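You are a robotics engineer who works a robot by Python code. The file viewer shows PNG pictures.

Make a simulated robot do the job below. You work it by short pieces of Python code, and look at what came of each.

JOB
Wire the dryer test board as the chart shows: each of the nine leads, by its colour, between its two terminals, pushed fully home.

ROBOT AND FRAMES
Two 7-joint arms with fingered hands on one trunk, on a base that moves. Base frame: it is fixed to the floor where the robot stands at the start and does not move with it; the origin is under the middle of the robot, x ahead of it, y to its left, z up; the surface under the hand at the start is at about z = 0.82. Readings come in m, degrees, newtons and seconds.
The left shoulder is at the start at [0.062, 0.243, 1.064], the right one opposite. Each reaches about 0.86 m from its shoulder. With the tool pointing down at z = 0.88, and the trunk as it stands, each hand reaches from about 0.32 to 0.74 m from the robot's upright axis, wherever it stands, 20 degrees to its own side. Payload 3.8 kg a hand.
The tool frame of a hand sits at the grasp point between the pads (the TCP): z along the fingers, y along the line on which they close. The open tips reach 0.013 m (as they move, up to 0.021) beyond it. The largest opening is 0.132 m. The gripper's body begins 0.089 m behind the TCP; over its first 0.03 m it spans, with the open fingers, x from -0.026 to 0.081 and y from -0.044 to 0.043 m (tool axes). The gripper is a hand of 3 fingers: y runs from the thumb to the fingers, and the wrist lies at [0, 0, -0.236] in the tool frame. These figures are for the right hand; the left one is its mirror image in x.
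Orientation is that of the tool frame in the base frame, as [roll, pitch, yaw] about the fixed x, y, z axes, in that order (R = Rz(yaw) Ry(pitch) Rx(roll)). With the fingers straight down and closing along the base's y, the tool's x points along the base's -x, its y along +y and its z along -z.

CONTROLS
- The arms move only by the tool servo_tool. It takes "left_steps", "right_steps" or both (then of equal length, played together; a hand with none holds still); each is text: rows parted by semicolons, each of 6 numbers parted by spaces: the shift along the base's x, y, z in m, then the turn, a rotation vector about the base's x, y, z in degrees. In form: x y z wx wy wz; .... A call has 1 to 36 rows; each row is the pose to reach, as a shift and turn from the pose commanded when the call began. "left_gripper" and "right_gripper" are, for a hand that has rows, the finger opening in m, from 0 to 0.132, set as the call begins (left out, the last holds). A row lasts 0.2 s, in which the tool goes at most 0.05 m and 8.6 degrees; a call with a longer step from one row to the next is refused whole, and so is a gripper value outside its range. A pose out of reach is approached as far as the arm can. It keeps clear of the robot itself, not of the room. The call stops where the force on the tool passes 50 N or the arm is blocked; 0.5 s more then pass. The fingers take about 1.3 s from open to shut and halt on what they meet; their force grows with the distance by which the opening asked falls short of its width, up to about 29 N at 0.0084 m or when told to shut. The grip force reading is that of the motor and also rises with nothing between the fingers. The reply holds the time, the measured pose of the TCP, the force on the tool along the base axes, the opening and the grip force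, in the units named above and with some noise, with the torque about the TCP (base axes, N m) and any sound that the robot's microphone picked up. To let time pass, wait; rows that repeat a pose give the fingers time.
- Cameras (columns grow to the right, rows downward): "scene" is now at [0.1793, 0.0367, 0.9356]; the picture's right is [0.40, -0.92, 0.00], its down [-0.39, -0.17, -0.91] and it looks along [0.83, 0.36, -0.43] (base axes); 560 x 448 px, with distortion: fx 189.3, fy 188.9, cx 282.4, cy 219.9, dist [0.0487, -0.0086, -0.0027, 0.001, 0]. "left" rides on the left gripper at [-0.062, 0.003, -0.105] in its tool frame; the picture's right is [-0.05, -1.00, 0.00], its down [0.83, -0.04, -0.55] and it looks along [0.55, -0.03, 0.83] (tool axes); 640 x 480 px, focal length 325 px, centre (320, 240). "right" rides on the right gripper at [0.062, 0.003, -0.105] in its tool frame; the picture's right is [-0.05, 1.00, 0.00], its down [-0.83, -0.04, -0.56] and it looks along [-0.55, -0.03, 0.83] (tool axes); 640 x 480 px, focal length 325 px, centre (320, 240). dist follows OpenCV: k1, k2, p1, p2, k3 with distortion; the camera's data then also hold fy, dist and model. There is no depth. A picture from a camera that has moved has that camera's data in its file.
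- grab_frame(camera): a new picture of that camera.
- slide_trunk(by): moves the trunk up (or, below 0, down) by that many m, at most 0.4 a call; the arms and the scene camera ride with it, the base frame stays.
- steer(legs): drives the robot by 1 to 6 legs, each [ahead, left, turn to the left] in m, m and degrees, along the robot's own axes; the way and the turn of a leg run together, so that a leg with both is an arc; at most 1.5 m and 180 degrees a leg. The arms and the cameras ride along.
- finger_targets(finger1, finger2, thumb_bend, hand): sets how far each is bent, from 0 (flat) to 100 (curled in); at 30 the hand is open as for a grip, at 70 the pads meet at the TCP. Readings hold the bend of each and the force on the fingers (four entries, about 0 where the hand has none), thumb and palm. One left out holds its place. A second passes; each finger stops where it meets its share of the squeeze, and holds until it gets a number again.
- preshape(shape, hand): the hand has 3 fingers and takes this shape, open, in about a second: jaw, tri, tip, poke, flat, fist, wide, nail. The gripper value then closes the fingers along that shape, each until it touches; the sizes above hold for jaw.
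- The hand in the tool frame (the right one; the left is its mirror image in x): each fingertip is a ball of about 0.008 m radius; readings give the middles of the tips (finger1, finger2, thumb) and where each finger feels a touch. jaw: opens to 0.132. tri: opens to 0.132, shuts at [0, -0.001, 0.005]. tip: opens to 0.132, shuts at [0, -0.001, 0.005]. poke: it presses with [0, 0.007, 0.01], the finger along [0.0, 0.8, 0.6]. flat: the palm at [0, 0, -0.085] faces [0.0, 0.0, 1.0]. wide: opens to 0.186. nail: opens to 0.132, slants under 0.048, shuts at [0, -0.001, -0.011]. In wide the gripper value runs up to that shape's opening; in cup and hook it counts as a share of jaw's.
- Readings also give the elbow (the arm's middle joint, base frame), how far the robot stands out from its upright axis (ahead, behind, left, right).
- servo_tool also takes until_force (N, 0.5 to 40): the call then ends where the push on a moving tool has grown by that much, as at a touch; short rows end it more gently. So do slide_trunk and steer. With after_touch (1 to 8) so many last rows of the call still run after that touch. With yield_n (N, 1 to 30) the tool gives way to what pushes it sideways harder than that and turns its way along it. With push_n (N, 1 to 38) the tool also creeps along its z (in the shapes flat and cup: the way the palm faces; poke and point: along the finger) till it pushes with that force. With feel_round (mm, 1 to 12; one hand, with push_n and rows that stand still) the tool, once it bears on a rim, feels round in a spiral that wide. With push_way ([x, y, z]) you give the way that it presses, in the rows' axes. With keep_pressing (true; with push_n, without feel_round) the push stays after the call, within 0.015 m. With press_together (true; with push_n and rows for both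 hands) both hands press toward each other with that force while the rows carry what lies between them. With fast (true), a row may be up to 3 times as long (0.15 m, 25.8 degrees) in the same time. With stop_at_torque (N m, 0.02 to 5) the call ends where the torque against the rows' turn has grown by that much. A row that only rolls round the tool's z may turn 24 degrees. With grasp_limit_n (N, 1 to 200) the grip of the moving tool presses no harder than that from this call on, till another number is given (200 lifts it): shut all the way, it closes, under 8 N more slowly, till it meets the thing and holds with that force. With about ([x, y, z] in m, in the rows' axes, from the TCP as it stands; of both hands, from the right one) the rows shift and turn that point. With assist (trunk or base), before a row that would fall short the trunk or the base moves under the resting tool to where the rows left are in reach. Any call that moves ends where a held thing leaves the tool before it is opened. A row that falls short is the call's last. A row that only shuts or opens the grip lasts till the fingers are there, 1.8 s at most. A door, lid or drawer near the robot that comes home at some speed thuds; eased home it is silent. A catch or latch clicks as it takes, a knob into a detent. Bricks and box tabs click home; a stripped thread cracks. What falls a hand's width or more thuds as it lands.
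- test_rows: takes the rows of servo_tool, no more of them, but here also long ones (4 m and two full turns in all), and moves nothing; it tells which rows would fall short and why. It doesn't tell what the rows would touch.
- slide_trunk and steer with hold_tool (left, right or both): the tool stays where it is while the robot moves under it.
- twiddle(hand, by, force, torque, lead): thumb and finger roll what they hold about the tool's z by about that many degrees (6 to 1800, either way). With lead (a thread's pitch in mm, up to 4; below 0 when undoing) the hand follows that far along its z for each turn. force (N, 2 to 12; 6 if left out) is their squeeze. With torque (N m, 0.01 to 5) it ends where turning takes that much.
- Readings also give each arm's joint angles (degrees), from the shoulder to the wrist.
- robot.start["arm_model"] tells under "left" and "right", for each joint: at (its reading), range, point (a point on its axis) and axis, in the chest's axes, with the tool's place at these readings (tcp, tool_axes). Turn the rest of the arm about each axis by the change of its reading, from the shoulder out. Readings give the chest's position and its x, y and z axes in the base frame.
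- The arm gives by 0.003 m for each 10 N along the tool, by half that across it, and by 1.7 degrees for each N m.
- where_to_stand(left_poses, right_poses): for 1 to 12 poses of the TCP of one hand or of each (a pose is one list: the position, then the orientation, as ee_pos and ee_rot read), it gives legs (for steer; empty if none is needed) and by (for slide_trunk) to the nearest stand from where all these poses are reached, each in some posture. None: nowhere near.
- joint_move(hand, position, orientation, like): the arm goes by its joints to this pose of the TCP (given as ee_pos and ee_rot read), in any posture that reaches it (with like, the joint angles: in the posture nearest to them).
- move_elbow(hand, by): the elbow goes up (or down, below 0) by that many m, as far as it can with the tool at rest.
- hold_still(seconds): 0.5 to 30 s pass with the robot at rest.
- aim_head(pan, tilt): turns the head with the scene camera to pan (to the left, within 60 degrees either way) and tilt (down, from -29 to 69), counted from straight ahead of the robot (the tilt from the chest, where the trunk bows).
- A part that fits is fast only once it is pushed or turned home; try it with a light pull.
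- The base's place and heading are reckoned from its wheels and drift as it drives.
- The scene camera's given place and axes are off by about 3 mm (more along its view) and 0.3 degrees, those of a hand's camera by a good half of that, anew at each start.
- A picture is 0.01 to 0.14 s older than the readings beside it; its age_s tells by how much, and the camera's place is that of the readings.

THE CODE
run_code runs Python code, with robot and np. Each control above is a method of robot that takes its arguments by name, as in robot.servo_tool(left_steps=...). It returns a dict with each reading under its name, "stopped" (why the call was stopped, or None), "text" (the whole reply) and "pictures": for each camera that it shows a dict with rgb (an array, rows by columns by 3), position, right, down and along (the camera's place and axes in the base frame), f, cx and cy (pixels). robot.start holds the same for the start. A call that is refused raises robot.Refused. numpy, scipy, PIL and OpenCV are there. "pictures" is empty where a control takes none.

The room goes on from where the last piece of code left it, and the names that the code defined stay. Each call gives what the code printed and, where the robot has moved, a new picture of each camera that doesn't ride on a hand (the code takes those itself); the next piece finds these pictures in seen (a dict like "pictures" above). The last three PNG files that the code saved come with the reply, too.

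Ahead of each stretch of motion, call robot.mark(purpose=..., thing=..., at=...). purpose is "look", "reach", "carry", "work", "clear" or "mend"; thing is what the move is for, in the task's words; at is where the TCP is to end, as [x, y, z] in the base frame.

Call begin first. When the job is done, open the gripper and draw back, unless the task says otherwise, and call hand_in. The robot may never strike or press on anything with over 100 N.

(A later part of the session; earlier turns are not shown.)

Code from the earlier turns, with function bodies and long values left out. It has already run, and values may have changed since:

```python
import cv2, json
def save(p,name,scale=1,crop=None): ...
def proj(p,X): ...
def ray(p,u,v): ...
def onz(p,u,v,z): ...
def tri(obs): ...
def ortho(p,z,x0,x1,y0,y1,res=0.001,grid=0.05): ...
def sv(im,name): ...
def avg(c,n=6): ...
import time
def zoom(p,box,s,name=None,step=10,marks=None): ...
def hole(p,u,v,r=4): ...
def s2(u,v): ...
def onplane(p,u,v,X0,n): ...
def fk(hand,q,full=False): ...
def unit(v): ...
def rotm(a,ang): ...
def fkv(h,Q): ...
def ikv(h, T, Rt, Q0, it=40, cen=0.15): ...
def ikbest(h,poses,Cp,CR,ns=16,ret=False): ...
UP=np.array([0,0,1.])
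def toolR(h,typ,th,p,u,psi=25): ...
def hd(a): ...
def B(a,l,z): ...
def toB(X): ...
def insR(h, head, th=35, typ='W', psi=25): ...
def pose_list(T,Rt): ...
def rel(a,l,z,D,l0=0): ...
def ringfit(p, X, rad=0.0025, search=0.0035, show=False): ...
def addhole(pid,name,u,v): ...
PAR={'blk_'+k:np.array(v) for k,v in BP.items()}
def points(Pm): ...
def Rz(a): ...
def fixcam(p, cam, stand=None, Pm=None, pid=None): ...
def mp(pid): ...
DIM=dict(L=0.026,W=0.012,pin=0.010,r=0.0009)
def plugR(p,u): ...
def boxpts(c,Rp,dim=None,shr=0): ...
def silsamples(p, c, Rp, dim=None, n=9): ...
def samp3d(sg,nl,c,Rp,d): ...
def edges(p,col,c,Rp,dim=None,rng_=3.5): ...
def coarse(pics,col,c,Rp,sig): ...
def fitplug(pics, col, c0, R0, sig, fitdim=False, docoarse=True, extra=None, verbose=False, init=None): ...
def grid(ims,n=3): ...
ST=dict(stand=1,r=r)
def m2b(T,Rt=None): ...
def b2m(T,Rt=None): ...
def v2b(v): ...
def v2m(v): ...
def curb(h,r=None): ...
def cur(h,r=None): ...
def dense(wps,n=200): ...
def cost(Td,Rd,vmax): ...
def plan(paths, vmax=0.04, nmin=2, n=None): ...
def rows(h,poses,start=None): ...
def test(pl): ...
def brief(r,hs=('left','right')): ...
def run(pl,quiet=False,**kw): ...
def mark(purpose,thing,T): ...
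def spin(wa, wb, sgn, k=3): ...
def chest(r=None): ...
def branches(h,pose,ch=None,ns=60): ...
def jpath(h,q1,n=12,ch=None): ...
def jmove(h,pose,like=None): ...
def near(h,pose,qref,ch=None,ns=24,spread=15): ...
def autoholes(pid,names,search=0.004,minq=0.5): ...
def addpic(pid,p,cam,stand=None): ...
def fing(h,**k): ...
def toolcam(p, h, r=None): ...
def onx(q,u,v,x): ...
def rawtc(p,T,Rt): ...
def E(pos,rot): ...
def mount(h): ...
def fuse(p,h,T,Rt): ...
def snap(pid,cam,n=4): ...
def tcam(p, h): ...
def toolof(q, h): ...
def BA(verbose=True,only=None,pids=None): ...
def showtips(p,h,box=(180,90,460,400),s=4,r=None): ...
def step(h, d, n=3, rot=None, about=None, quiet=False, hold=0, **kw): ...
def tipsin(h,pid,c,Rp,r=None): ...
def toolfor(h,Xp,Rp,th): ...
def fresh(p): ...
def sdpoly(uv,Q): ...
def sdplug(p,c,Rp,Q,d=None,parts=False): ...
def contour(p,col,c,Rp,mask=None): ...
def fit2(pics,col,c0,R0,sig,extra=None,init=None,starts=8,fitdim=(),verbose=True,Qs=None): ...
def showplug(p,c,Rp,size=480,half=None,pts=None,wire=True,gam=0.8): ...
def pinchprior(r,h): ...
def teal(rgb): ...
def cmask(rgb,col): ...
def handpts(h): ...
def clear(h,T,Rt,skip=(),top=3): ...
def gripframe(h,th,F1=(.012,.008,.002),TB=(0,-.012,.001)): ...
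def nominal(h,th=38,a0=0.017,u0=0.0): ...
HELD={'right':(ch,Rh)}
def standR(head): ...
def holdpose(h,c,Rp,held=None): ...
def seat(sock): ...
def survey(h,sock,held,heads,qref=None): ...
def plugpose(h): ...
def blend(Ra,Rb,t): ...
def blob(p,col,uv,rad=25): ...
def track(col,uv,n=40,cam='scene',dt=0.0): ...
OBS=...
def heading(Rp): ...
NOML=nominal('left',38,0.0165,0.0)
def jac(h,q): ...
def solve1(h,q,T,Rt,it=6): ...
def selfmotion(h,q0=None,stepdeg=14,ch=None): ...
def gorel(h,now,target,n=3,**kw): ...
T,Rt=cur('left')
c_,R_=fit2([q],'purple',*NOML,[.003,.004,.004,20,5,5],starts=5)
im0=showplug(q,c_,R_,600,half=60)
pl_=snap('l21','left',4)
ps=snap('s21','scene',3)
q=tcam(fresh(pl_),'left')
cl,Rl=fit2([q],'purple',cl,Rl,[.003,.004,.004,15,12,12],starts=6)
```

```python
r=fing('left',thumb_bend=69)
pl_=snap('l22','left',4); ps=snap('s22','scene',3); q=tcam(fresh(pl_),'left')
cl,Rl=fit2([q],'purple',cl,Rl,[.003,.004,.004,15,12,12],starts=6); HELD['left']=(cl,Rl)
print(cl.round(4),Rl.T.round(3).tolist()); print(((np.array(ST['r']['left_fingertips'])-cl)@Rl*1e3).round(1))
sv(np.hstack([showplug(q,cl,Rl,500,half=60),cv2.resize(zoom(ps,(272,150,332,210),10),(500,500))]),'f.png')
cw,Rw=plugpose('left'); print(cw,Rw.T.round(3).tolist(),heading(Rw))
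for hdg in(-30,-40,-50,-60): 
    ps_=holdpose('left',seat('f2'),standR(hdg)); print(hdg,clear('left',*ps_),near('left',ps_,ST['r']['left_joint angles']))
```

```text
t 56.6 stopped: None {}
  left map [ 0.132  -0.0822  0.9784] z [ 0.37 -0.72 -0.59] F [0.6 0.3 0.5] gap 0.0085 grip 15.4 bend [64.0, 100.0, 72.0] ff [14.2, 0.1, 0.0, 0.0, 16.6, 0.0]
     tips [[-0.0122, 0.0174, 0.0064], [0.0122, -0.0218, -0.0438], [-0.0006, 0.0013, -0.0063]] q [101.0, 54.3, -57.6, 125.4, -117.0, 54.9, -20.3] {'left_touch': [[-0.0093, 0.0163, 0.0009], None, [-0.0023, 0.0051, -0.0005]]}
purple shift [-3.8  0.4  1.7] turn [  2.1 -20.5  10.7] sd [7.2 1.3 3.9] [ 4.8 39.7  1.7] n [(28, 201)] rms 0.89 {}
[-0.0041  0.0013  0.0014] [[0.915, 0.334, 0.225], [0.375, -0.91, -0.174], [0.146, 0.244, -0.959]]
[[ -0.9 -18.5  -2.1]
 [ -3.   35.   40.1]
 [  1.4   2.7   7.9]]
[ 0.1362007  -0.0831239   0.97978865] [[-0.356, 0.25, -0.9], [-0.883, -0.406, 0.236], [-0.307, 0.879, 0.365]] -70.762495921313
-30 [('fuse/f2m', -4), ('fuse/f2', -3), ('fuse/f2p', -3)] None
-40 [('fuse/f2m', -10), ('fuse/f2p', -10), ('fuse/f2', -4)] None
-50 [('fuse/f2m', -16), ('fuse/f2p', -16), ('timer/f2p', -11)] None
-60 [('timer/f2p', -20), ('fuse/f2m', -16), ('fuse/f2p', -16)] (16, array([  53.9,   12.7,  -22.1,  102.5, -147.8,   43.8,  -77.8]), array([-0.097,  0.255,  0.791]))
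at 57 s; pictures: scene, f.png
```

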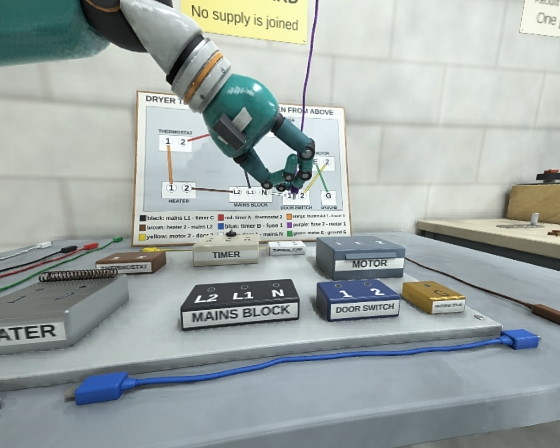

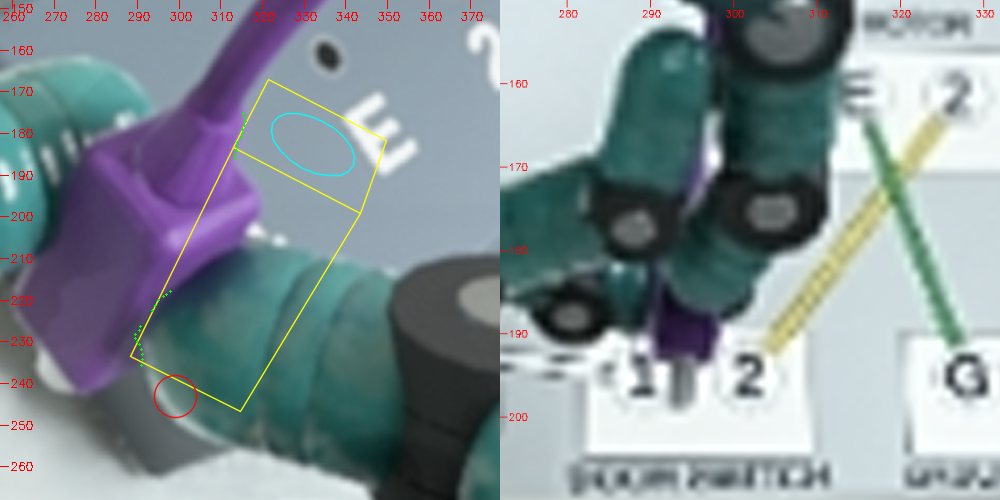

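```python
r=fing('left',finger1=82,thumb_bend=66)
pl_=snap('l23','left',4); ps=snap('s23','scene',3); q=tcam(fresh(pl_),'left')
def guessheld(h,r=None,th=38,a0=0.017):
    t=np.array((r or ST['r'])[h+'_fingertips']); s=np.array([1 if h=='right' else -1,1,1]); pin,G=gripframe(h,th,t[0]*s,t[2]*s)
    return pin+G[:,0]*(a0-DIM['L']/2),G
cl,Rl=fit2([q],'purple',*guessheld('left'),[.003,.004,.004,15,12,12],starts=8); HELD['left']=(cl,Rl)
print(cl.round(4),Rl.T.round(3).tolist()); print(((np.array(ST['r']['left_fingertips'])-cl)@Rl*1e3).round(1))
sv(np.hstack([showplug(q,cl,Rl,500,half=60),cv2.resize(zoom(ps,(272,150,332,210),10),(500,500))]),'f.png')
```

```text
t 57.8 stopped: None {}
  left map [ 0.132  -0.0821  0.9783] z [ 0.37 -0.72 -0.59] F [-0.3  0.3  0.4] gap 0.0087 grip 11.4 bend [72.0, 100.0, 62.0] ff [11.3, 0.0, 0.0, 0.1, 11.2, 0.1]
     tips [[-0.0121, 0.0061, 0.0017], [0.0122, -0.0218, -0.0438], [0.0001, -0.0141, -0.0048]] q [101.0, 54.3, -57.6, 125.4, -117.0, 54.9, -20.3] {'left_touch': [[-0.0083, 0.0003, 0.0013], None, [-0.0031, -0.0094, -0.0019]]}
purple shift [-1.5 -0.6  2.5] turn [-3.6 -4.  -1.8] sd [1.3 0.1 0.8] [1.  1.3 0.5] n [(115, 221)] rms 0.58 {}
[-0.0032 -0.0015 -0.0017] [[0.772, 0.326, 0.546], [0.497, -0.845, -0.198], [0.397, 0.424, -0.814]]
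[[ -2.5 -11.6  -3.1]
 [-17.7  33.1  31.8]
 [ -3.3  12.8  -1.5]]
at 58 s; pictures: scene, f.png
```

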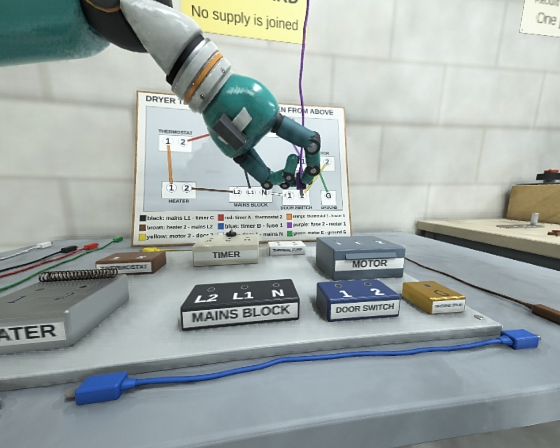

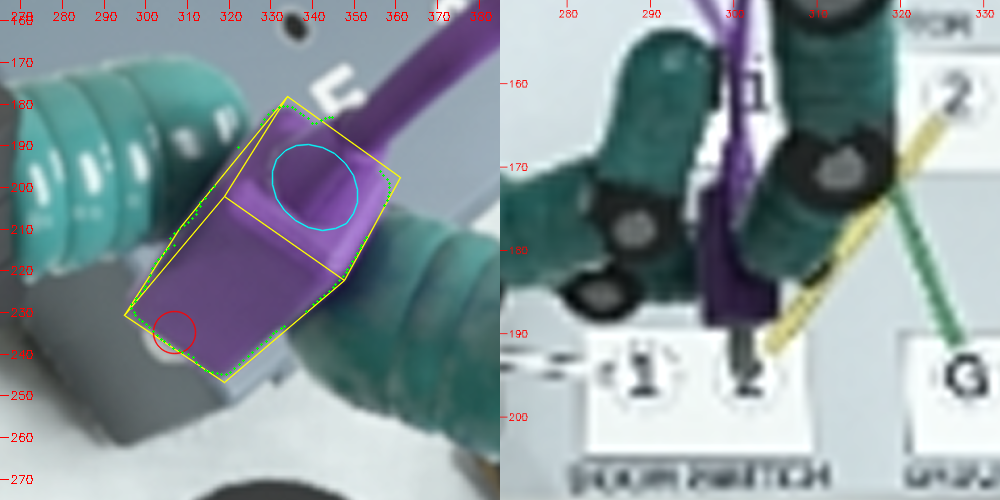

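```python
cw,Rw=plugpose('left'); print(cw,Rw.T.round(3).tolist(),heading(Rw))
for hdg in(-30,-40,-50,-60): 
    ps_=holdpose('left',seat('f2'),standR(hdg)); print(hdg,clear('left',*ps_),near('left',ps_,ST['r']['left_joint angles']))
hl=-48
wl=[holdpose('left',seat('f2')+[-0.02,0.005,0.075],standR(hl)),holdpose('left',seat('f2')+[0,0,0.032],standR(hl))]
wr=[holdpose('right',[0.15,-0.17,1.04],standR(75))]
pl=plan({'left':wl,'right':wr},vmax=0.022); print(len(pl['left']),test(pl))
print([clear('left',*p_,top=1)[0] for p_ in pl['left']]); print([round(float(np.linalg.norm(a[0]-b[0])),3) for a,b in zip(pl['left'],pl['right'])])
```

```text
[ 0.13267236 -0.082521    0.98214049] [[-0.142, -0.015, -0.99], [-0.937, -0.321, 0.139], [-0.32, 0.947, 0.032]] -71.33938042366286
-30 [('fuse/th', 3), ('fuse/f2m', 3), ('fuse/f2p', 4)] (16, array([ 126.6,   29.9, -105.3,  101.9, -147.8,   65.4,   43.9]), array([0.063, 0.219, 1.139]))
-40 [('fuse/f2m', 0), ('fuse/f2p', 0), ('fuse/th', 3)] (10, array([ 117.1,   36.9,  -95.6,  104.5, -153.6,   59.4,   29. ]), array([0.066, 0.269, 1.099]))
-50 [('fuse/f2m', -1), ('fuse/f2p', -1), ('timer/palm', 2)] (11, array([  99.2,   40.2,  -74.7,  104.7, -152.9,   55. ,    1.3]), array([0.052, 0.314, 1.017]))
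-60 [('fuse/f2m', -1), ('fuse/f2p', -1), ('timer/f2p', 1)] (20, array([  89.7,   40.4,  -62.3,  102.6, -143.5,   48.8,  -22.7]), array([0.035, 0.331, 0.975]))
13 every row is in reach
left fingertips at the last pose, as now bent (base frame): [[0.667, 0.182, 0.902], [0.611, 0.173, 0.917], [0.65, 0.164, 0.902]]
right fingertips at the last pose, as now bent (base frame): [[0.565, 0.088, 1.04], [0.525, 0.05, 1.063], [0.542, 0.089, 1.042]]
[('motor/th', 97), ('motor/th', 96), ('motor/th', 94), ('motor/th', 90), ('motor/th', 85), ('motor/th', 79), ('motor/th', 75), ('timer/f2m', 68), ('timer/f2m', 59), ('timer/f2m', 49), ('timer/f2m', 39), ('timer/f2m', 32), ('timer/f2p', 29)]
[0.268, 0.257, 0.244, 0.232, 0.223, 0.216, 0.21, 0.207, 0.204, 0.203, 0.201, 0.2, 0.199]
at 58 s; pictures: scene
```

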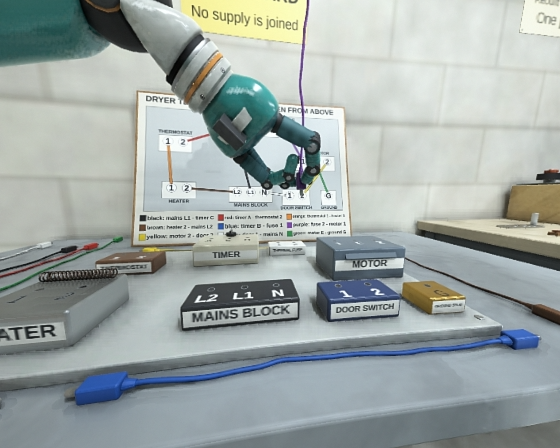

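```python
hl=-35
wl=[holdpose('left',seat('f2')+[-0.02,0.005,0.075],standR(hl)),holdpose('left',seat('f2')+[0,0,0.034],standR(hl))]
pl=plan({'left':wl,'right':wr},vmax=0.022); tx=test(pl); print(tx[:100])
if 'short' not in tx:
    mark('carry','purple lead, to fuse 2',holdpose('left',seat('f2'),standR(hl))[0])
    run(pl); time.sleep(1.5)
    pl_=snap('l24','left'); pr=snap('r24','right'); ps=snap('s24','scene',3)
    sv(np.hstack([cv2.resize(pl_['rgb'],(800,600)),cv2.resize(pr['rgb'],(800,600))]),'r.png')
```

```text
every row is in reach
left fingertips at the last pose, as now bent (base frame): [[0.665, 0.184, 0.
t 60.9 stopped: None {"left joints allow a turn about the tool's z of": [260.0, -180.0], "right joints allow a turn about the tool's z of": [110.0, -240.0]}
  >> left joints allow a turn about the tool's z of: [260.0, -180.0]
  >> right joints allow a turn about the tool's z of: [110.0, -240.0]
  left map [ 0.2614 -0.0964  0.8975] z [ 0.78 -0.3  -0.55] F [-0.4 -0.1  0.5] gap 0.0086 grip 12.3 bend [72.0, 100.0, 62.0] ff [12.0, 0.1, 0.1, 0.0, 11.8, 0.0]
     tips [[-0.0119, 0.0049, 0.0014], [0.0122, -0.0218, -0.0438], [0.0002, -0.0148, -0.0025]] q [101.8, 33.4, -70.5, 105.0, -155.0, 76.1, 10.3] {'left_touch': [[-0.0094, -0.0001, -0.0004], None, [-0.0022, -0.0099, -0.0015]]}
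  right map [ 0.1471 -0.1765  1.0362] z [ 0.14  0.82 -0.56] F [-0.2 -0.2  0.3] gap 0.0082 grip 12.4 bend [71.0, 100.0, 67.0] ff [12.3, 0.0, 0.1, 0.0, 12.2, 0.1]
     tips [[0.0111, 0.0079, 0.002], [-0.0123, -0.0214, -0.0432], [-0.0007, -0.0122, 0.0013]] q [117.9, 99.2, -83.7, 110.1, 151.9, -52.5, 62.4] {'right_touch': [[0.0095, 0.0034, 0.0038], None, [0.0037, -0.0074, 0.0034]]}
   off target mm [ 1.4  1.4 -0.2] deg 0.29
   off target mm [ 2.2  2.4 -0.4] deg 0.64
at 61 s; pictures: scene, r.png
```

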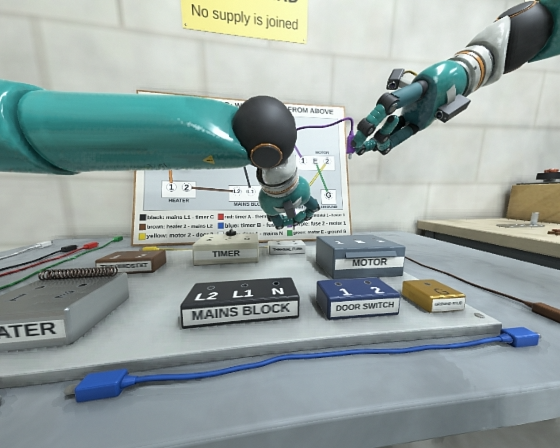

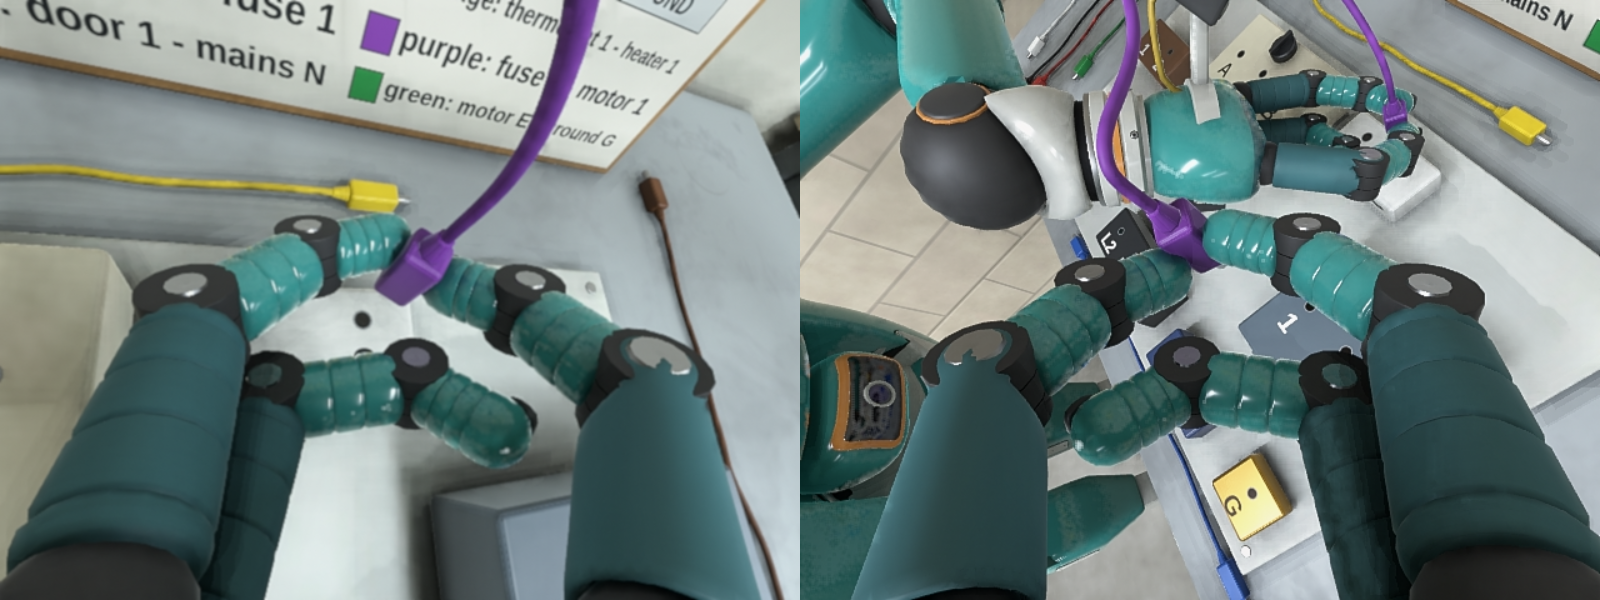

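```python
autoholes('l24',['f2'],search=0.005); autoholes('r24',['f1','G','tA','L2'],minq=0.58)
BA(False,only=lambda k:k in('pic_l24','pic_r24'),pids=['l24','r24']); print(PAR['pic_l24'].round(4),PAR['pic_r24'].round(4))
ql=fresh(mp('l24')); qr=fresh(mp('r24')); Tn,Rn=toolof(ql,'left')
cw,Rw=Tn+Rn@HELD['left'][0],Rn@HELD['left'][1]
c1,R1_=fit2([ql,qr],'purple',cw,Rw,[.002,.002,.002,8,8,8]); print(c1,R1_.T.round(3).tolist())
f2=points(PAR)['f2']
sv(np.hstack([showplug(ql,c1,R1_,750,half=56,pts=[f2]),showplug(qr,c1,R1_,750,half=36,pts=[f2])]),'f.png')
qs=mp('s24'); Tr,Rr=cur('right')
zoom(qs,(340,50,490,170),6,'s.png',marks=[proj(qs,Tr+Rr@np.array(x)) for x in[(0,-.06,-.12),(0,-.06,-.16),(-.03,-.06,-.12),(-.03,-.06,-.16),(0.062,0,-.105),(0,0,-.236)]])
```

```text
l24 [('f2', [-1.4, 1.2], 0.56)]
r24 [('f1', [2.2, -1.6], 0.5), ('G', [1.0, -1.6], 0.54), ('tA', [0.5, -0.8], 0.59), ('L2', [0.8, -0.7], 0.79)]
[ 0.0005 -0.0005  0.0001  0.0006  0.0007  0.    ] [-0.0003  0.0004 -0.0001 -0.0011 -0.0011 -0.    ]
purple shift [-0.2  1.1 -0.3] turn [ 1.3  1.4 -0.4] sd [0.3 0.1 0.2] [1.2 0.5 0.5] n [(84, 194), (20, 51)] rms 0.68 {}
[ 0.26134898 -0.09881684  0.90215354] [[0.023, -0.01, -1.0], [-0.587, -0.81, -0.006], [-0.809, 0.587, -0.024]]
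at 61 s; pictures: f.png, s.png
```

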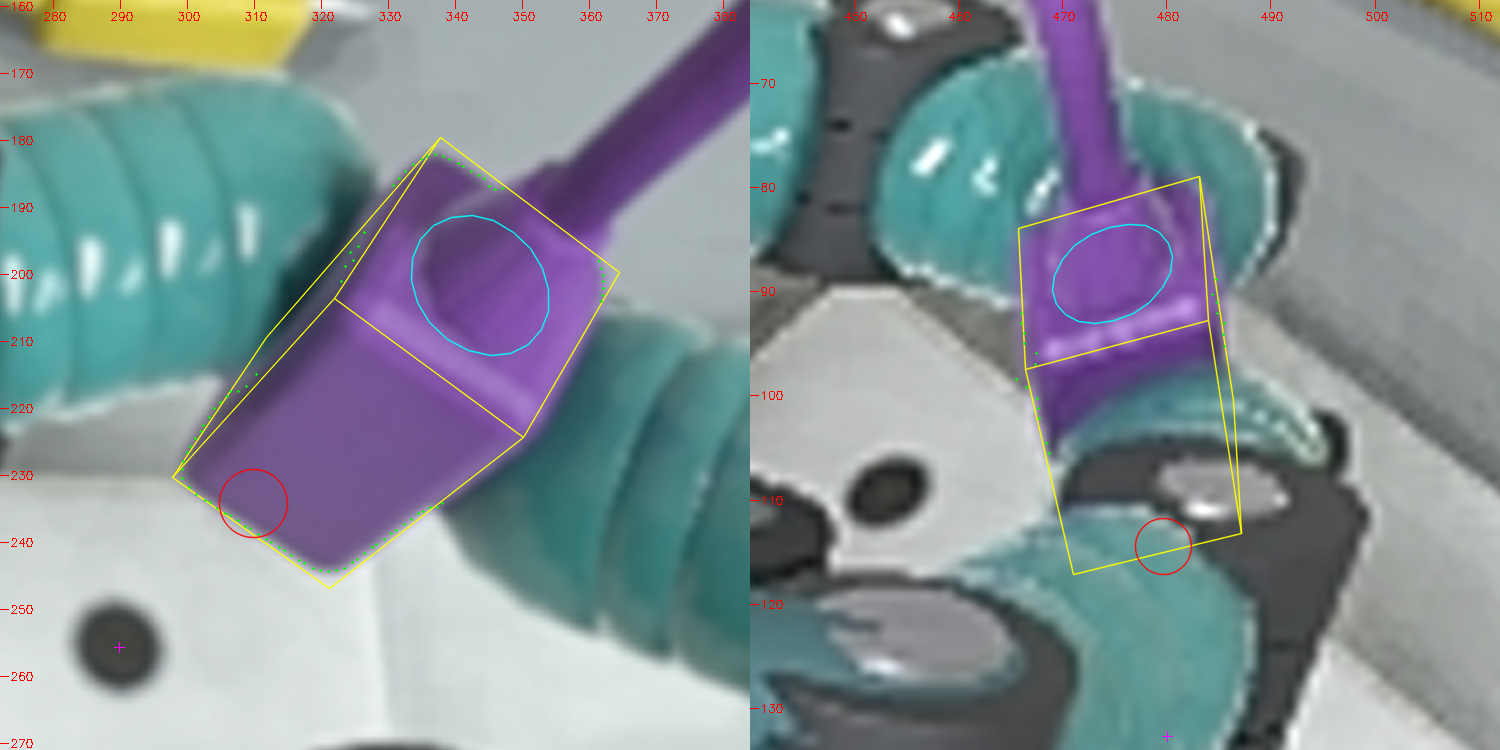

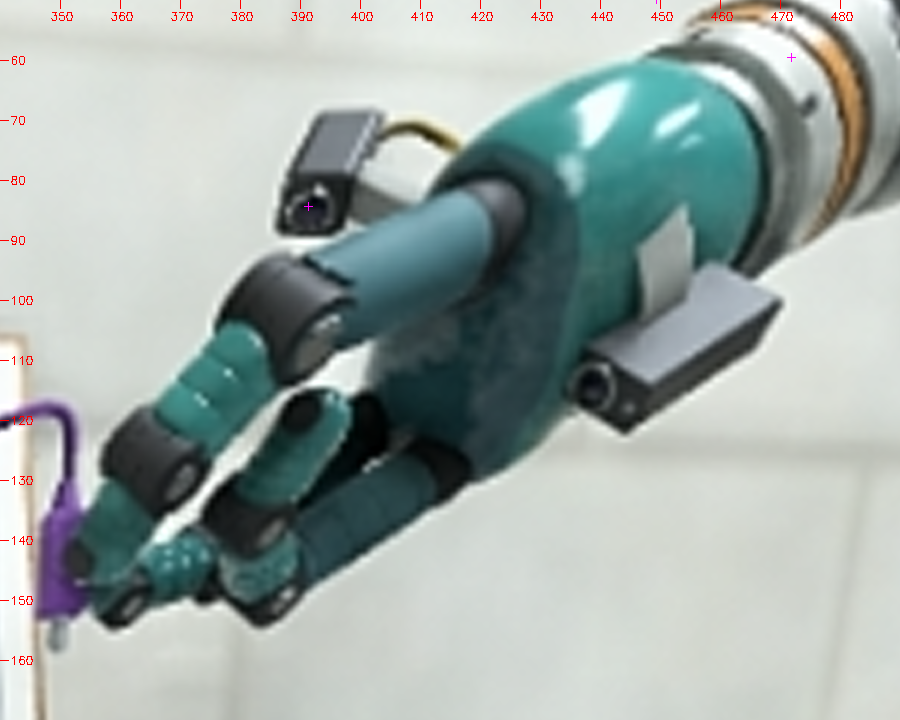

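```python
qt=dict(qs); qt['position']=Rr.T@(qs['position']-Tr)
for k in('right','down','along'): qt[k]=Rr.T@qs[k]
for uv in[(440,114),(444,122),(470,100),(391,84)]:
    o,d=ray(qt,*uv); print(uv,(o+d*(0.0-o[1])/d[1]).round(3))
HELD['left']=(Rn.T@(c1-Tn),Rn.T@R1_)
def tipof(c,Rp): return c+Rp[:,0]*(DIM['L']/2+DIM['pin'])
def align(h,c,Rp,T,sock,above,n=3,gain=1.0,**kw):
    # move the pin's tip to 'above' over the socket and stand the plug upright
    tip=tipof(c,Rp); w=np.degrees(np.cross(Rp[:,0],-UP))*gain; d=points(PAR)[sock]+[0,0,above]-tip
    print('align mm',(d*1e3).round(1),'tilt',w.round(1)); return step(h,d,n,rot=w,about=tip-T,**kw)
align('left',c1,R1_,Tn,'f2',0.004,4,quiet=True)
pl_=snap('l25','left'); pr=snap('r25','right',2)
ql=fresh(mp('l25')); Tn,Rn=toolof(ql,'left'); cw,Rw=Tn+Rn@HELD['left'][0],Rn@HELD['left'][1]
print(tipof(cw,Rw)-f2)
sv(np.hstack([showplug(ql,cw,Rw,750,half=56,pts=[f2]),showplug(fresh(mp('r25')),cw,Rw,750,half=36,pts=[f2])]),'f.png')
```

```text
(440, 114) [-0.034  0.    -0.106]
(444, 122) [-0.048  0.    -0.099]
(470, 100) [-0.042  0.    -0.141]
(391, 84) [ 0.063  0.    -0.105]
align mm [ -1.5   0.8 -20.6] tilt [ 0.6  1.3 -0. ]
[-0.00202459  0.0004455   0.00449755]
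at 62 s; pictures: scene, f.png
```

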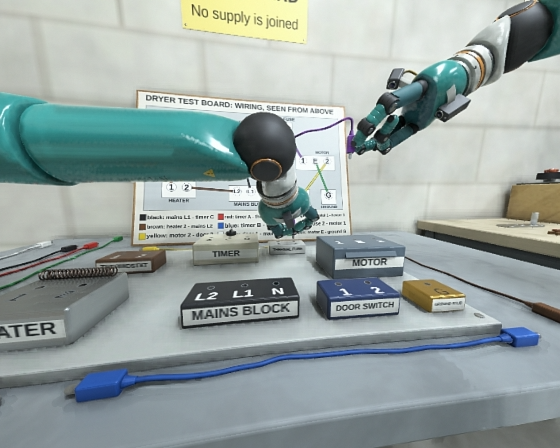

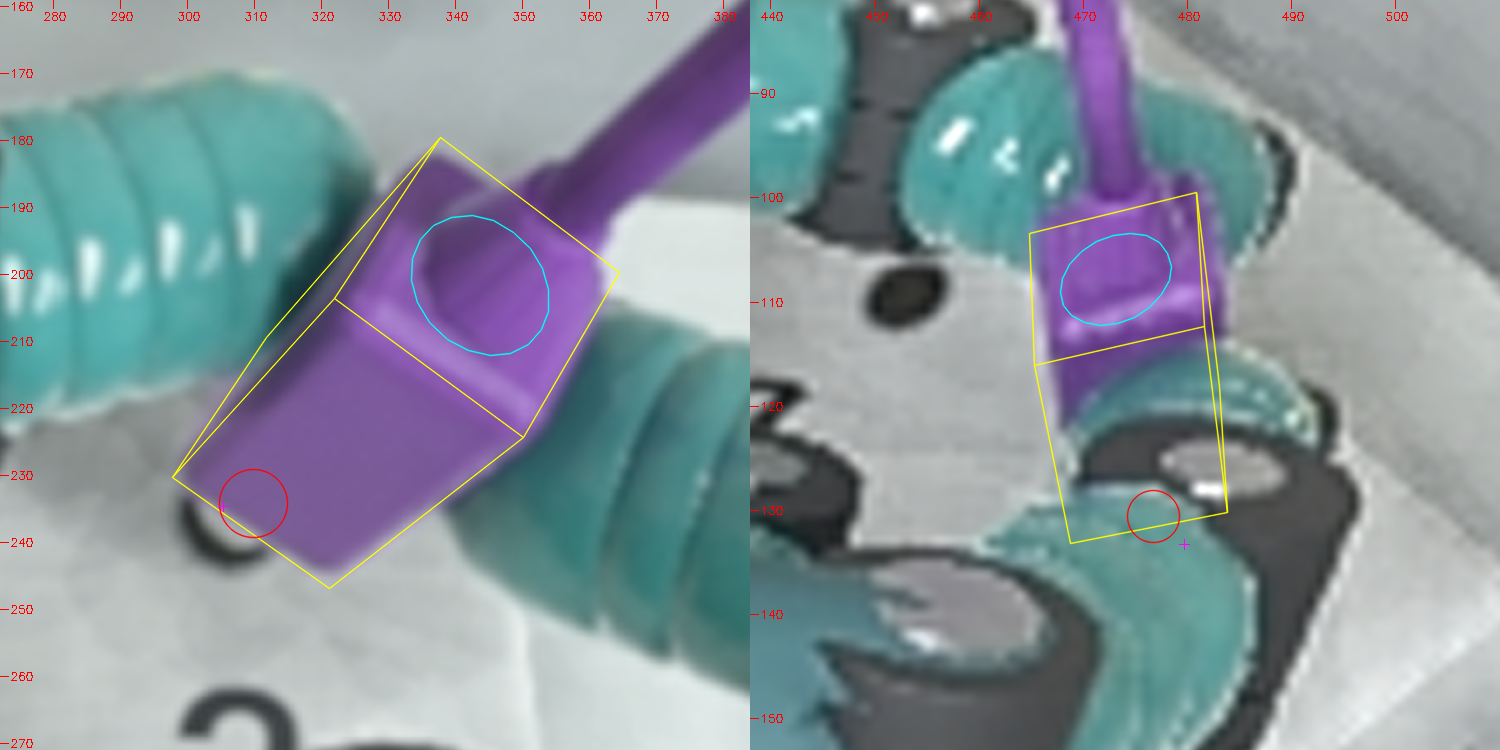

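```python
def pinres(p,uv,s=0.35): return lambda c,Rp:(proj(p,c+Rp[:,0]*(DIM['L']/2+DIM['pin']-0.0022))-uv)/s
def regpic(pids): BA(False,only=lambda k:k[4:] in pids and k.startswith('pic_'),pids=pids)
OBS.append(('l25','f2',306.0,236.7,.4)); autoholes('r25',['f1','G','tA','L2'],minq=0.5); regpic(['l25','r25'])
ql=fresh(mp('l25')); qr=fresh(mp('r25')); Tn,Rn=toolof(ql,'left'); cw,Rw=Tn+Rn@HELD['left'][0],Rn@HELD['left'][1]
for pics,ex in(([ql],None),([ql,qr],None),([ql,qr],pinres(ql,[307.2,235.4]))):
    c1,R1_=fit2(pics,'purple',cw,Rw,[.002,.002,.002,5,5,5],extra=ex,starts=3); print('   tip-hole mm',((tipof(c1,R1_)-f2)*1e3).round(1),R1_[:,0].round(3))
```

```text
r25 [('f1', [1.4, -0.8], 0.51), ('G', [0.6, -0.9], 0.53), ('tA', [-0.1, -0.6], 0.59), ('L2', [0.1, -0.4], 0.78)]
purple shift [ 0.7  0.2 -0.4] turn [ 1.6 -0.5  0.8] sd [1.2 0.2 0.8] [1.6 1.3 0.7] n [(83, 193)] rms 0.83 {}
   tip-hole mm [-1.3  0.2  4. ] [-0.016 -0.004 -1.   ]
purple shift [0.  0.1 0. ] turn [1.9 0.1 1.1] sd [0.3 0.1 0.2] [1.2 0.5 0.5] n [(83, 193), (18, 40)] rms 0.77 {}
   tip-hole mm [-1.5  0.4  4.6] [-0.01  -0.013 -1.   ]
purple shift [0.1 0.1 0.1] turn [ 1.6 -0.4  0.8] sd [0.3 0.1 0.2] [1.2 0.5 0.5] n [(82, 193), (18, 40)] rms 0.74 {}
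   tip-hole mm [-1.6  0.6  4.6] [-0.015 -0.005 -1.   ]
at 62 s; pictures: none, as the robot has not moved
```

```python
mark('work','purple lead, into fuse 2',holdpose('left',seat('f2'),standR(hl))[0])
z0=cur('left')[0][2]
step('left',[0.0018,-0.0008,-0.001],2,quiet=True)
r=step('left',[0,0,-0.013],10,until_force=3.0); print('went down mm',(z0-cur('left')[0][2])*1e3)
pl_=snap('l26','left'); pr=snap('r26','right',2)
ql=fresh(mp('l26')); Tn,Rn=toolof(ql,'left'); cw,Rw=Tn+Rn@HELD['left'][0],Rn@HELD['left'][1]
sv(np.hstack([showplug(ql,cw,Rw,600,half=56,pts=[f2]),showplug(fresh(mp('r26')),cw,Rw,600,half=36,pts=[f2])]),'f.png')
```

```text
t 65.4 stopped: stopped in row 9 (left hand): the force on the tool changed by as much as was asked; the commanded pose now lies on the row's line, as far along as the tool got {"left joints allow a turn about the tool's z of": [260.0, -180.0], 'stopped in row 9 (left hand)': "the force on the tool changed by as much as was asked; the commanded pose now lies on the row's line, as far along as the tool got"}
  >> left joints allow a turn about the tool's z of: [260.0, -180.0]
  >> stopped in row 9 (left hand): the force on the tool changed by as much as was asked; the commanded pose now lies on the row's line, as far along as the tool got
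  left map [ 0.2605 -0.097   0.8682] z [ 0.77 -0.29 -0.57] F [-0.9 -0.5  1.6] gap 0.0086 grip 12.0 bend [73.0, 100.0, 62.0] ff [11.8, 0.0, 0.0, 0.0, 11.9, 0.0]
     tips [[-0.0123, 0.0035, 0.0006], [0.0122, -0.0218, -0.0438], [-0.0003, -0.0163, -0.0032]] q [100.4, 32.7, -72.7, 103.4, -156.0, 74.4, 11.1] {'left_touch': [[-0.0092, 0.0001, -0.0008], None, [-0.0021, -0.0099, -0.0022]]}
went down mm 9.700000000000042
at 65 s; pictures: scene, f.png
```

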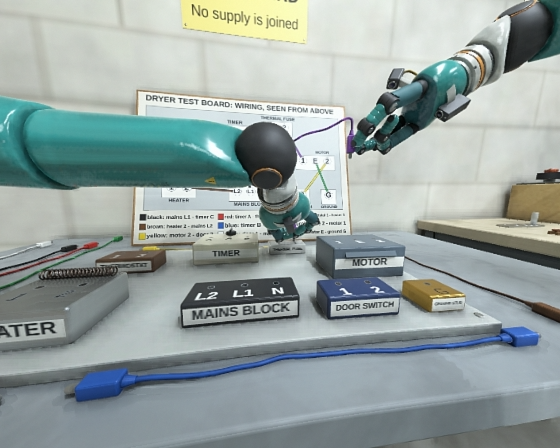

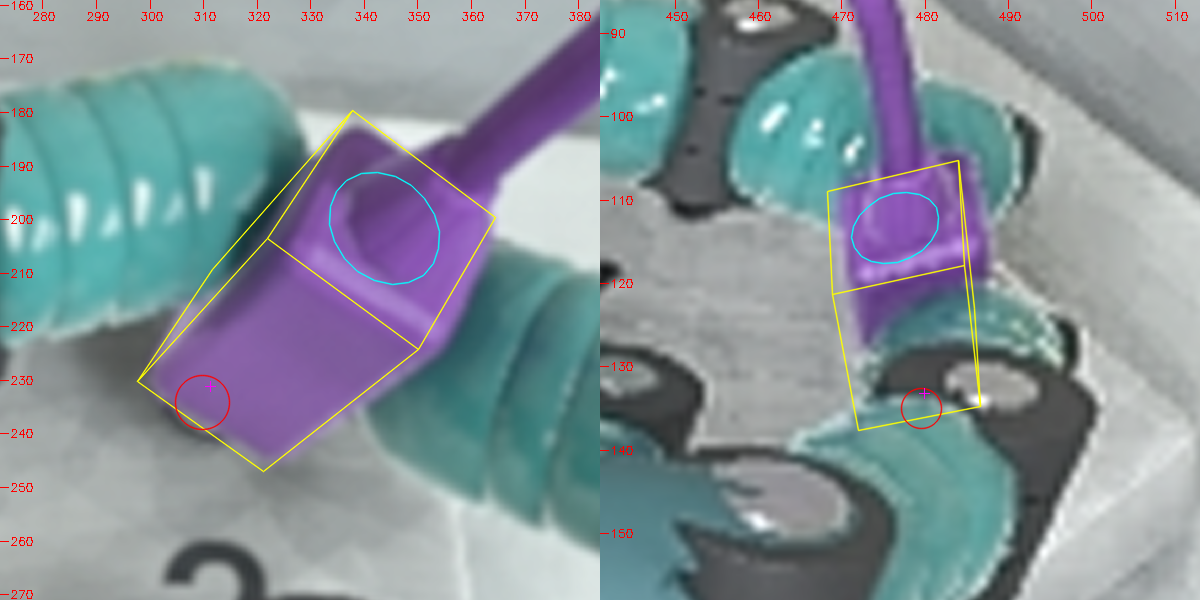

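```python
def meanF(r,h): return v2m(r.get(h+'_mean force',r[h+'_force']))
def noteS(r): return [ln for ln in r['text'].split('\n') if not ln.startswith(('t:','left','right','trunk travel','robot x','stands out','chest ','head pan'))]
z1=cur('left')[0][2]; ims=[]
for k in range(4):
    r=step('left',[0,0,-0.002],2,hold=2,quiet=True); F=meanF(r,'left')
    print(round((z1-cur('left')[0][2])*1e3,1),F.round(1),r['left_finger forces'],r['left_fingertips'][0],r['left_fingertips'][2],noteS(r))
    p=avg('left',1); ims.append(showplug(tcam(p,'left'),*HELD['left'],400,half=56))
    if F[2]>11 or noteS(r): break
sv(np.hstack(ims),'f.png')
```

```text
0.1 [-0.2 -0.7  2.5] [12.0, 0.1, 0.0, 0.0, 12.1, 0.0] [-0.0123, 0.0035, 0.0006] [-0.0003, -0.0163, -0.0032] []
0.7 [ 0.1 -0.5  4.8] [12.3, 0.0, 0.1, 0.1, 12.2, 0.0] [-0.0123, 0.0035, 0.0006] [-0.0003, -0.0163, -0.0032] []
2.0 [ 0.6 -0.1  6. ] [12.8, 0.1, 0.0, 0.1, 12.5, 0.1] [-0.0122, 0.004, -0.0004] [-0.0003, -0.0163, -0.0032] []
1.7 [ 0.8 -1.   7.5] [13.0, 0.1, 0.0, 0.0, 12.6, 0.0] [-0.0122, 0.004, -0.0004] [-0.0003, -0.0163, -0.0032] []
at 69 s; pictures: scene, f.png
```

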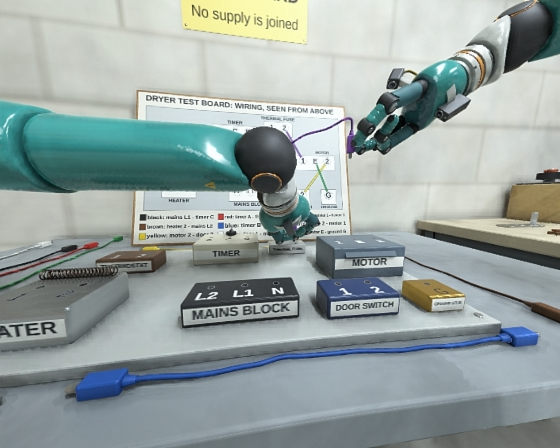

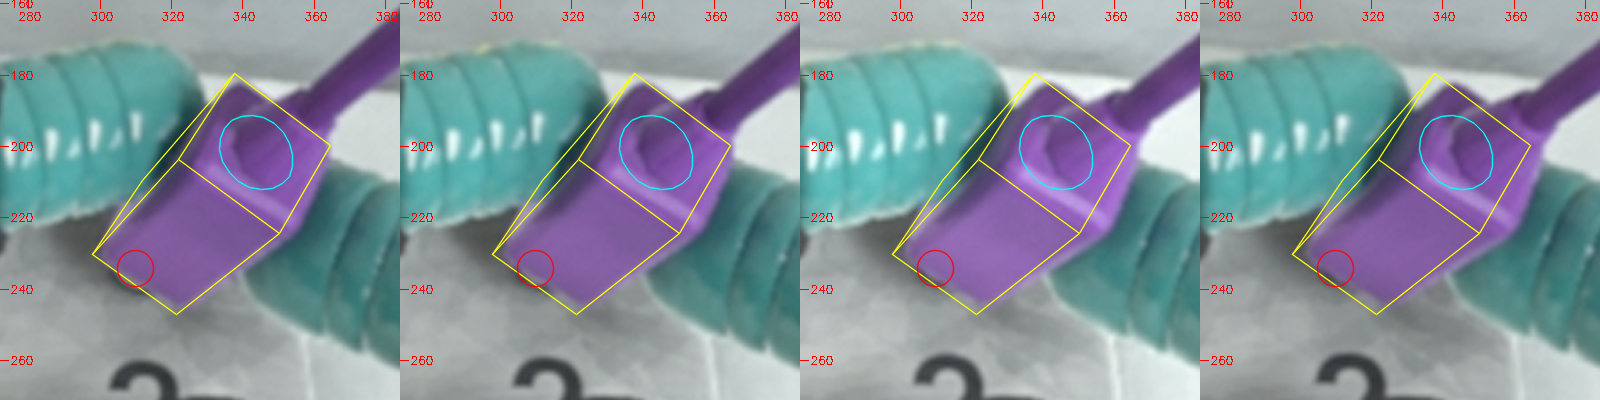

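```python
pl_=snap('l27','left'); pr=snap('r27','right',4); ps=snap('s27','scene',4)
autoholes('r27',['f1','G','tA','L2'],minq=0.5); regpic(['r27'])
ql=fresh(mp('l27')); qr=fresh(mp('r27')); Tn,Rn=toolof(ql,'left'); cw,Rw=Tn+Rn@HELD['left'][0],Rn@HELD['left'][1]
c1,R1_=fit2([ql,qr],'purple',cw,Rw,[.003,.003,.003,8,8,8],starts=5); print('   tip-hole mm',((tipof(c1,R1_)-f2)*1e3).round(1),R1_[:,0].round(3))
sv(np.hstack([showplug(ql,c1,R1_,600,half=50,pts=[f2]),showplug(qr,c1,R1_,600,half=30,pts=[f2,points(PAR)['f1']]),cv2.resize(zoom(ps,(268,218,308,258),15,marks=[proj(mp('s27'),f2)]),(600,600))]),'f.png')
```

```text
r27 [('f1', [2.9, 1.7], 0.44), ('G', [0.0, -0.8], 0.54), ('tA', [-2.5, 1.9], 0.38), ('L2', [0.4, 0.0], 0.51)]
purple shift [-0.3  1.2 -1.1] turn [-6.9 -2.6 -4.4] sd [0.3 0.1 0.2] [1.5 0.5 0.6] n [(85, 183), (20, 43)] rms 0.61 {}
   tip-hole mm [ 0.4  0.3 -6.4] [ 0.008  0.088 -0.996]
at 69 s; pictures: f.png
```

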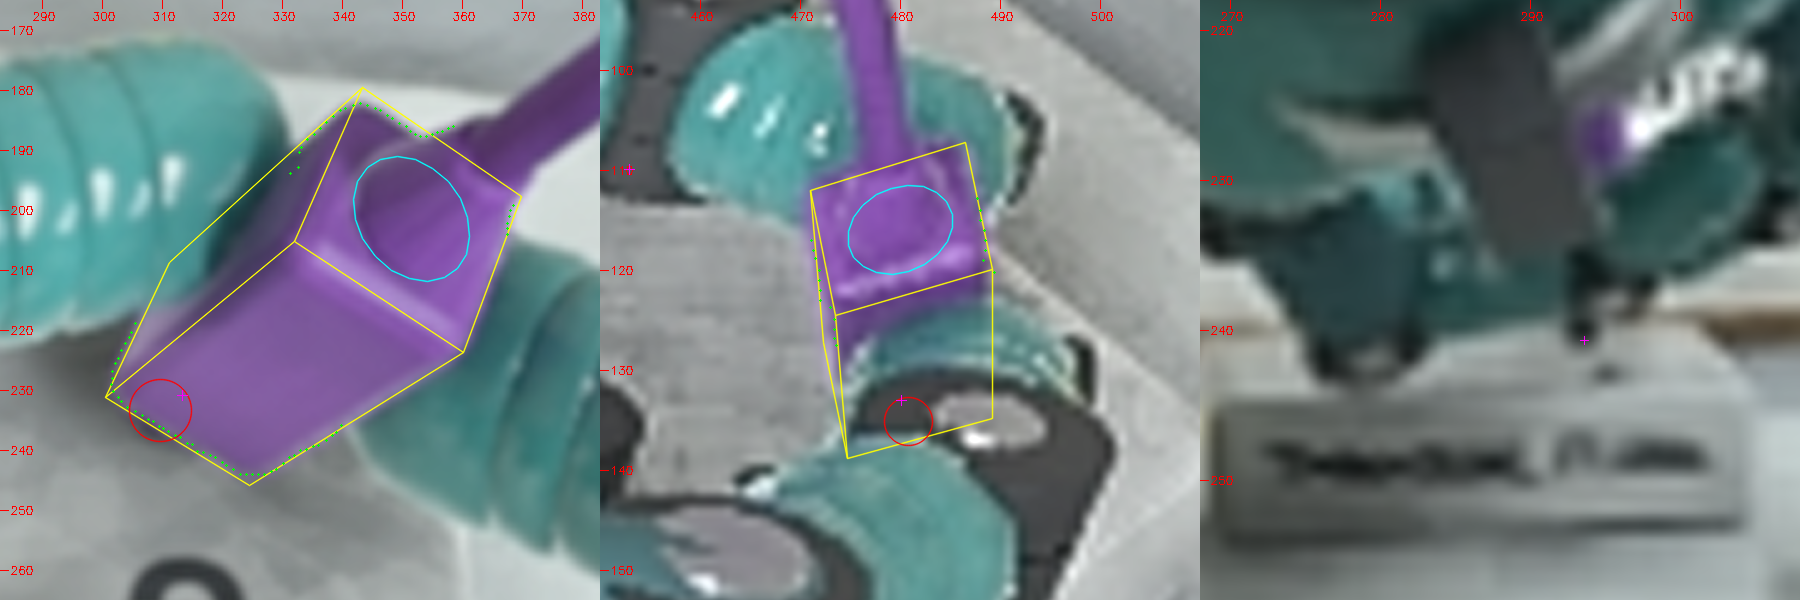

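```python
z1=cur('left')[0][2]
r=step('left',[0.0003,0.002,0],2,hold=5,push_n=12,push_way=[0,0,-1]); print('down',(z1-cur('left')[0][2])*1e3,meanF(r,'left').round(1))
pl_=snap('l28','left'); pr=snap('r28','right',3); ps=snap('s28','scene',4)
ql=fresh(mp('l28')); qr=fresh(mp('r28')); Tn,Rn=toolof(ql,'left'); cw,Rw=Tn+Rn@HELD['left'][0],Rn@HELD['left'][1]
c1,R1_=fit2([ql,qr],'purple',cw,Rw,[.003,.003,.003,8,8,8],starts=5); print('   tip-hole mm',((tipof(c1,R1_)-f2)*1e3).round(1),R1_[:,0].round(3))
sv(np.hstack([showplug(ql,c1,R1_,520,half=50,pts=[f2]),showplug(qr,c1,R1_,520,half=30,pts=[f2,points(PAR)['f1']]),cv2.resize(zoom(ps,(268,218,308,258),15,marks=[proj(mp('s28'),f2)]),(520,520))]),'f.png')
```

```text
t 70.5 stopped: None {"left joints allow a turn about the tool's z of": [260.0, -170.0]}
  >> left joints allow a turn about the tool's z of: [260.0, -170.0]
  left map [ 0.2608 -0.0968  0.8639] z [ 0.77 -0.3  -0.56] F [ 0.1 -1.1 10.5] gap 0.0082 grip 12.9 bend [73.0, 100.0, 61.0] ff [12.9, 0.0, 0.0, 0.0, 13.1, 0.1]
     tips [[-0.0115, 0.0034, 0.0004], [0.0122, -0.0218, -0.0438], [-0.0007, -0.0174, -0.0025]] q [99.5, 32.9, -73.0, 103.5, -157.4, 73.6, 11.5] {'left_touch': [[-0.0087, -0.0011, -0.0004], None, [-0.0028, -0.012, -0.0011]]}
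down 2.6000000000000467 [ 0.5 -1.1 10.2]
purple shift [-0.7  2.7 -1.5] turn [-0.2 -0.3  3.1] sd [0.4 0.1 0.2] [1.4 0.6 0.8] n [(66, 178), (22, 38)] rms 0.93 {}
   tip-hole mm [-1.1 -3.7 -8.6] [-0.03  -0.046 -0.998]
at 71 s; pictures: scene, f.png
```

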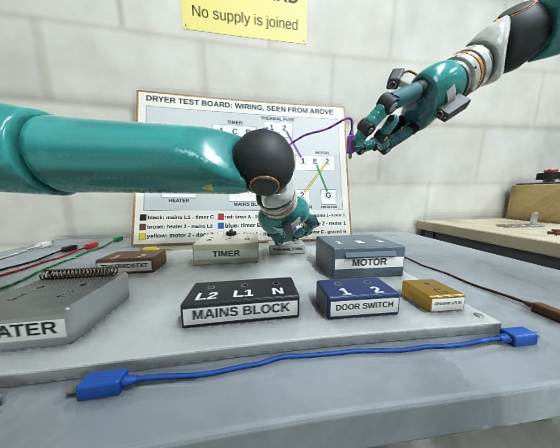

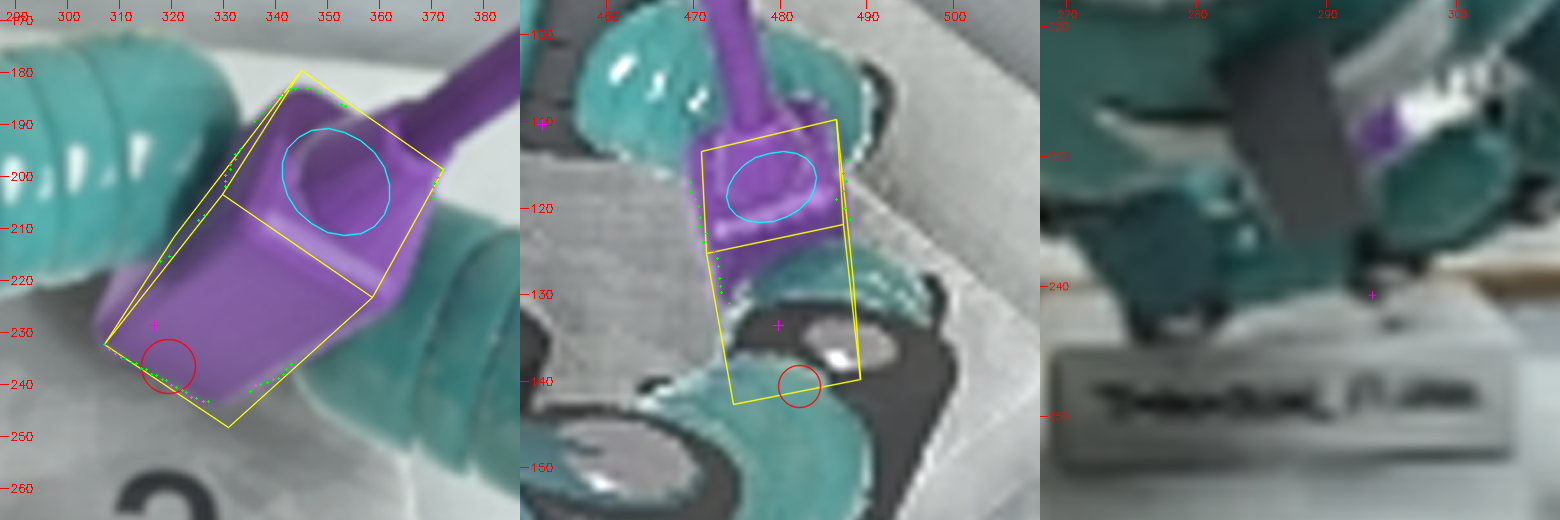

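```python
def push(h,N,rows_=8,d=(0,0,0),**kw):
    z1=cur(h)[0][2]; r=step(h,d,2,hold=rows_-2,push_n=N,push_way=[0,0,-1],quiet=True,**kw)
    print('push',N,'down',round((z1-cur(h)[0][2])*1e3,1),'z',cur(h)[0].round(4),'F',meanF(r,h).round(1),r[h+'_finger forces'],r[h+'_fingertips'][0],r[h+'_fingertips'][2],r['stopped'],noteS(r)); return r
r=push('left',16,8)
pl_=snap('l29','left'); pr=snap('r29','right',3); ps=snap('s29','scene',4)
def crop(p,box,size=520): return cv2.resize(zoom(p,box,size/(box[2]-box[0]),step=10),(size,size))
sv(np.hstack([crop(pl_,(285,165,385,265)),crop(pr,(450,95,510,155)),crop(ps,(268,218,308,258))]),'f.png')
```

```text
push 16 down 6.4 z [ 0.2616 -0.0953  0.8575] F [ 0.9 -0.1 12.2] [15.2, 0.0, 0.1, 0.0, 13.9, 0.0] [-0.0121, 0.0019, -0.0014] [-0.0003, -0.0187, -0.0028] None ['heard: snap']
at 72 s; pictures: scene, f.png
```

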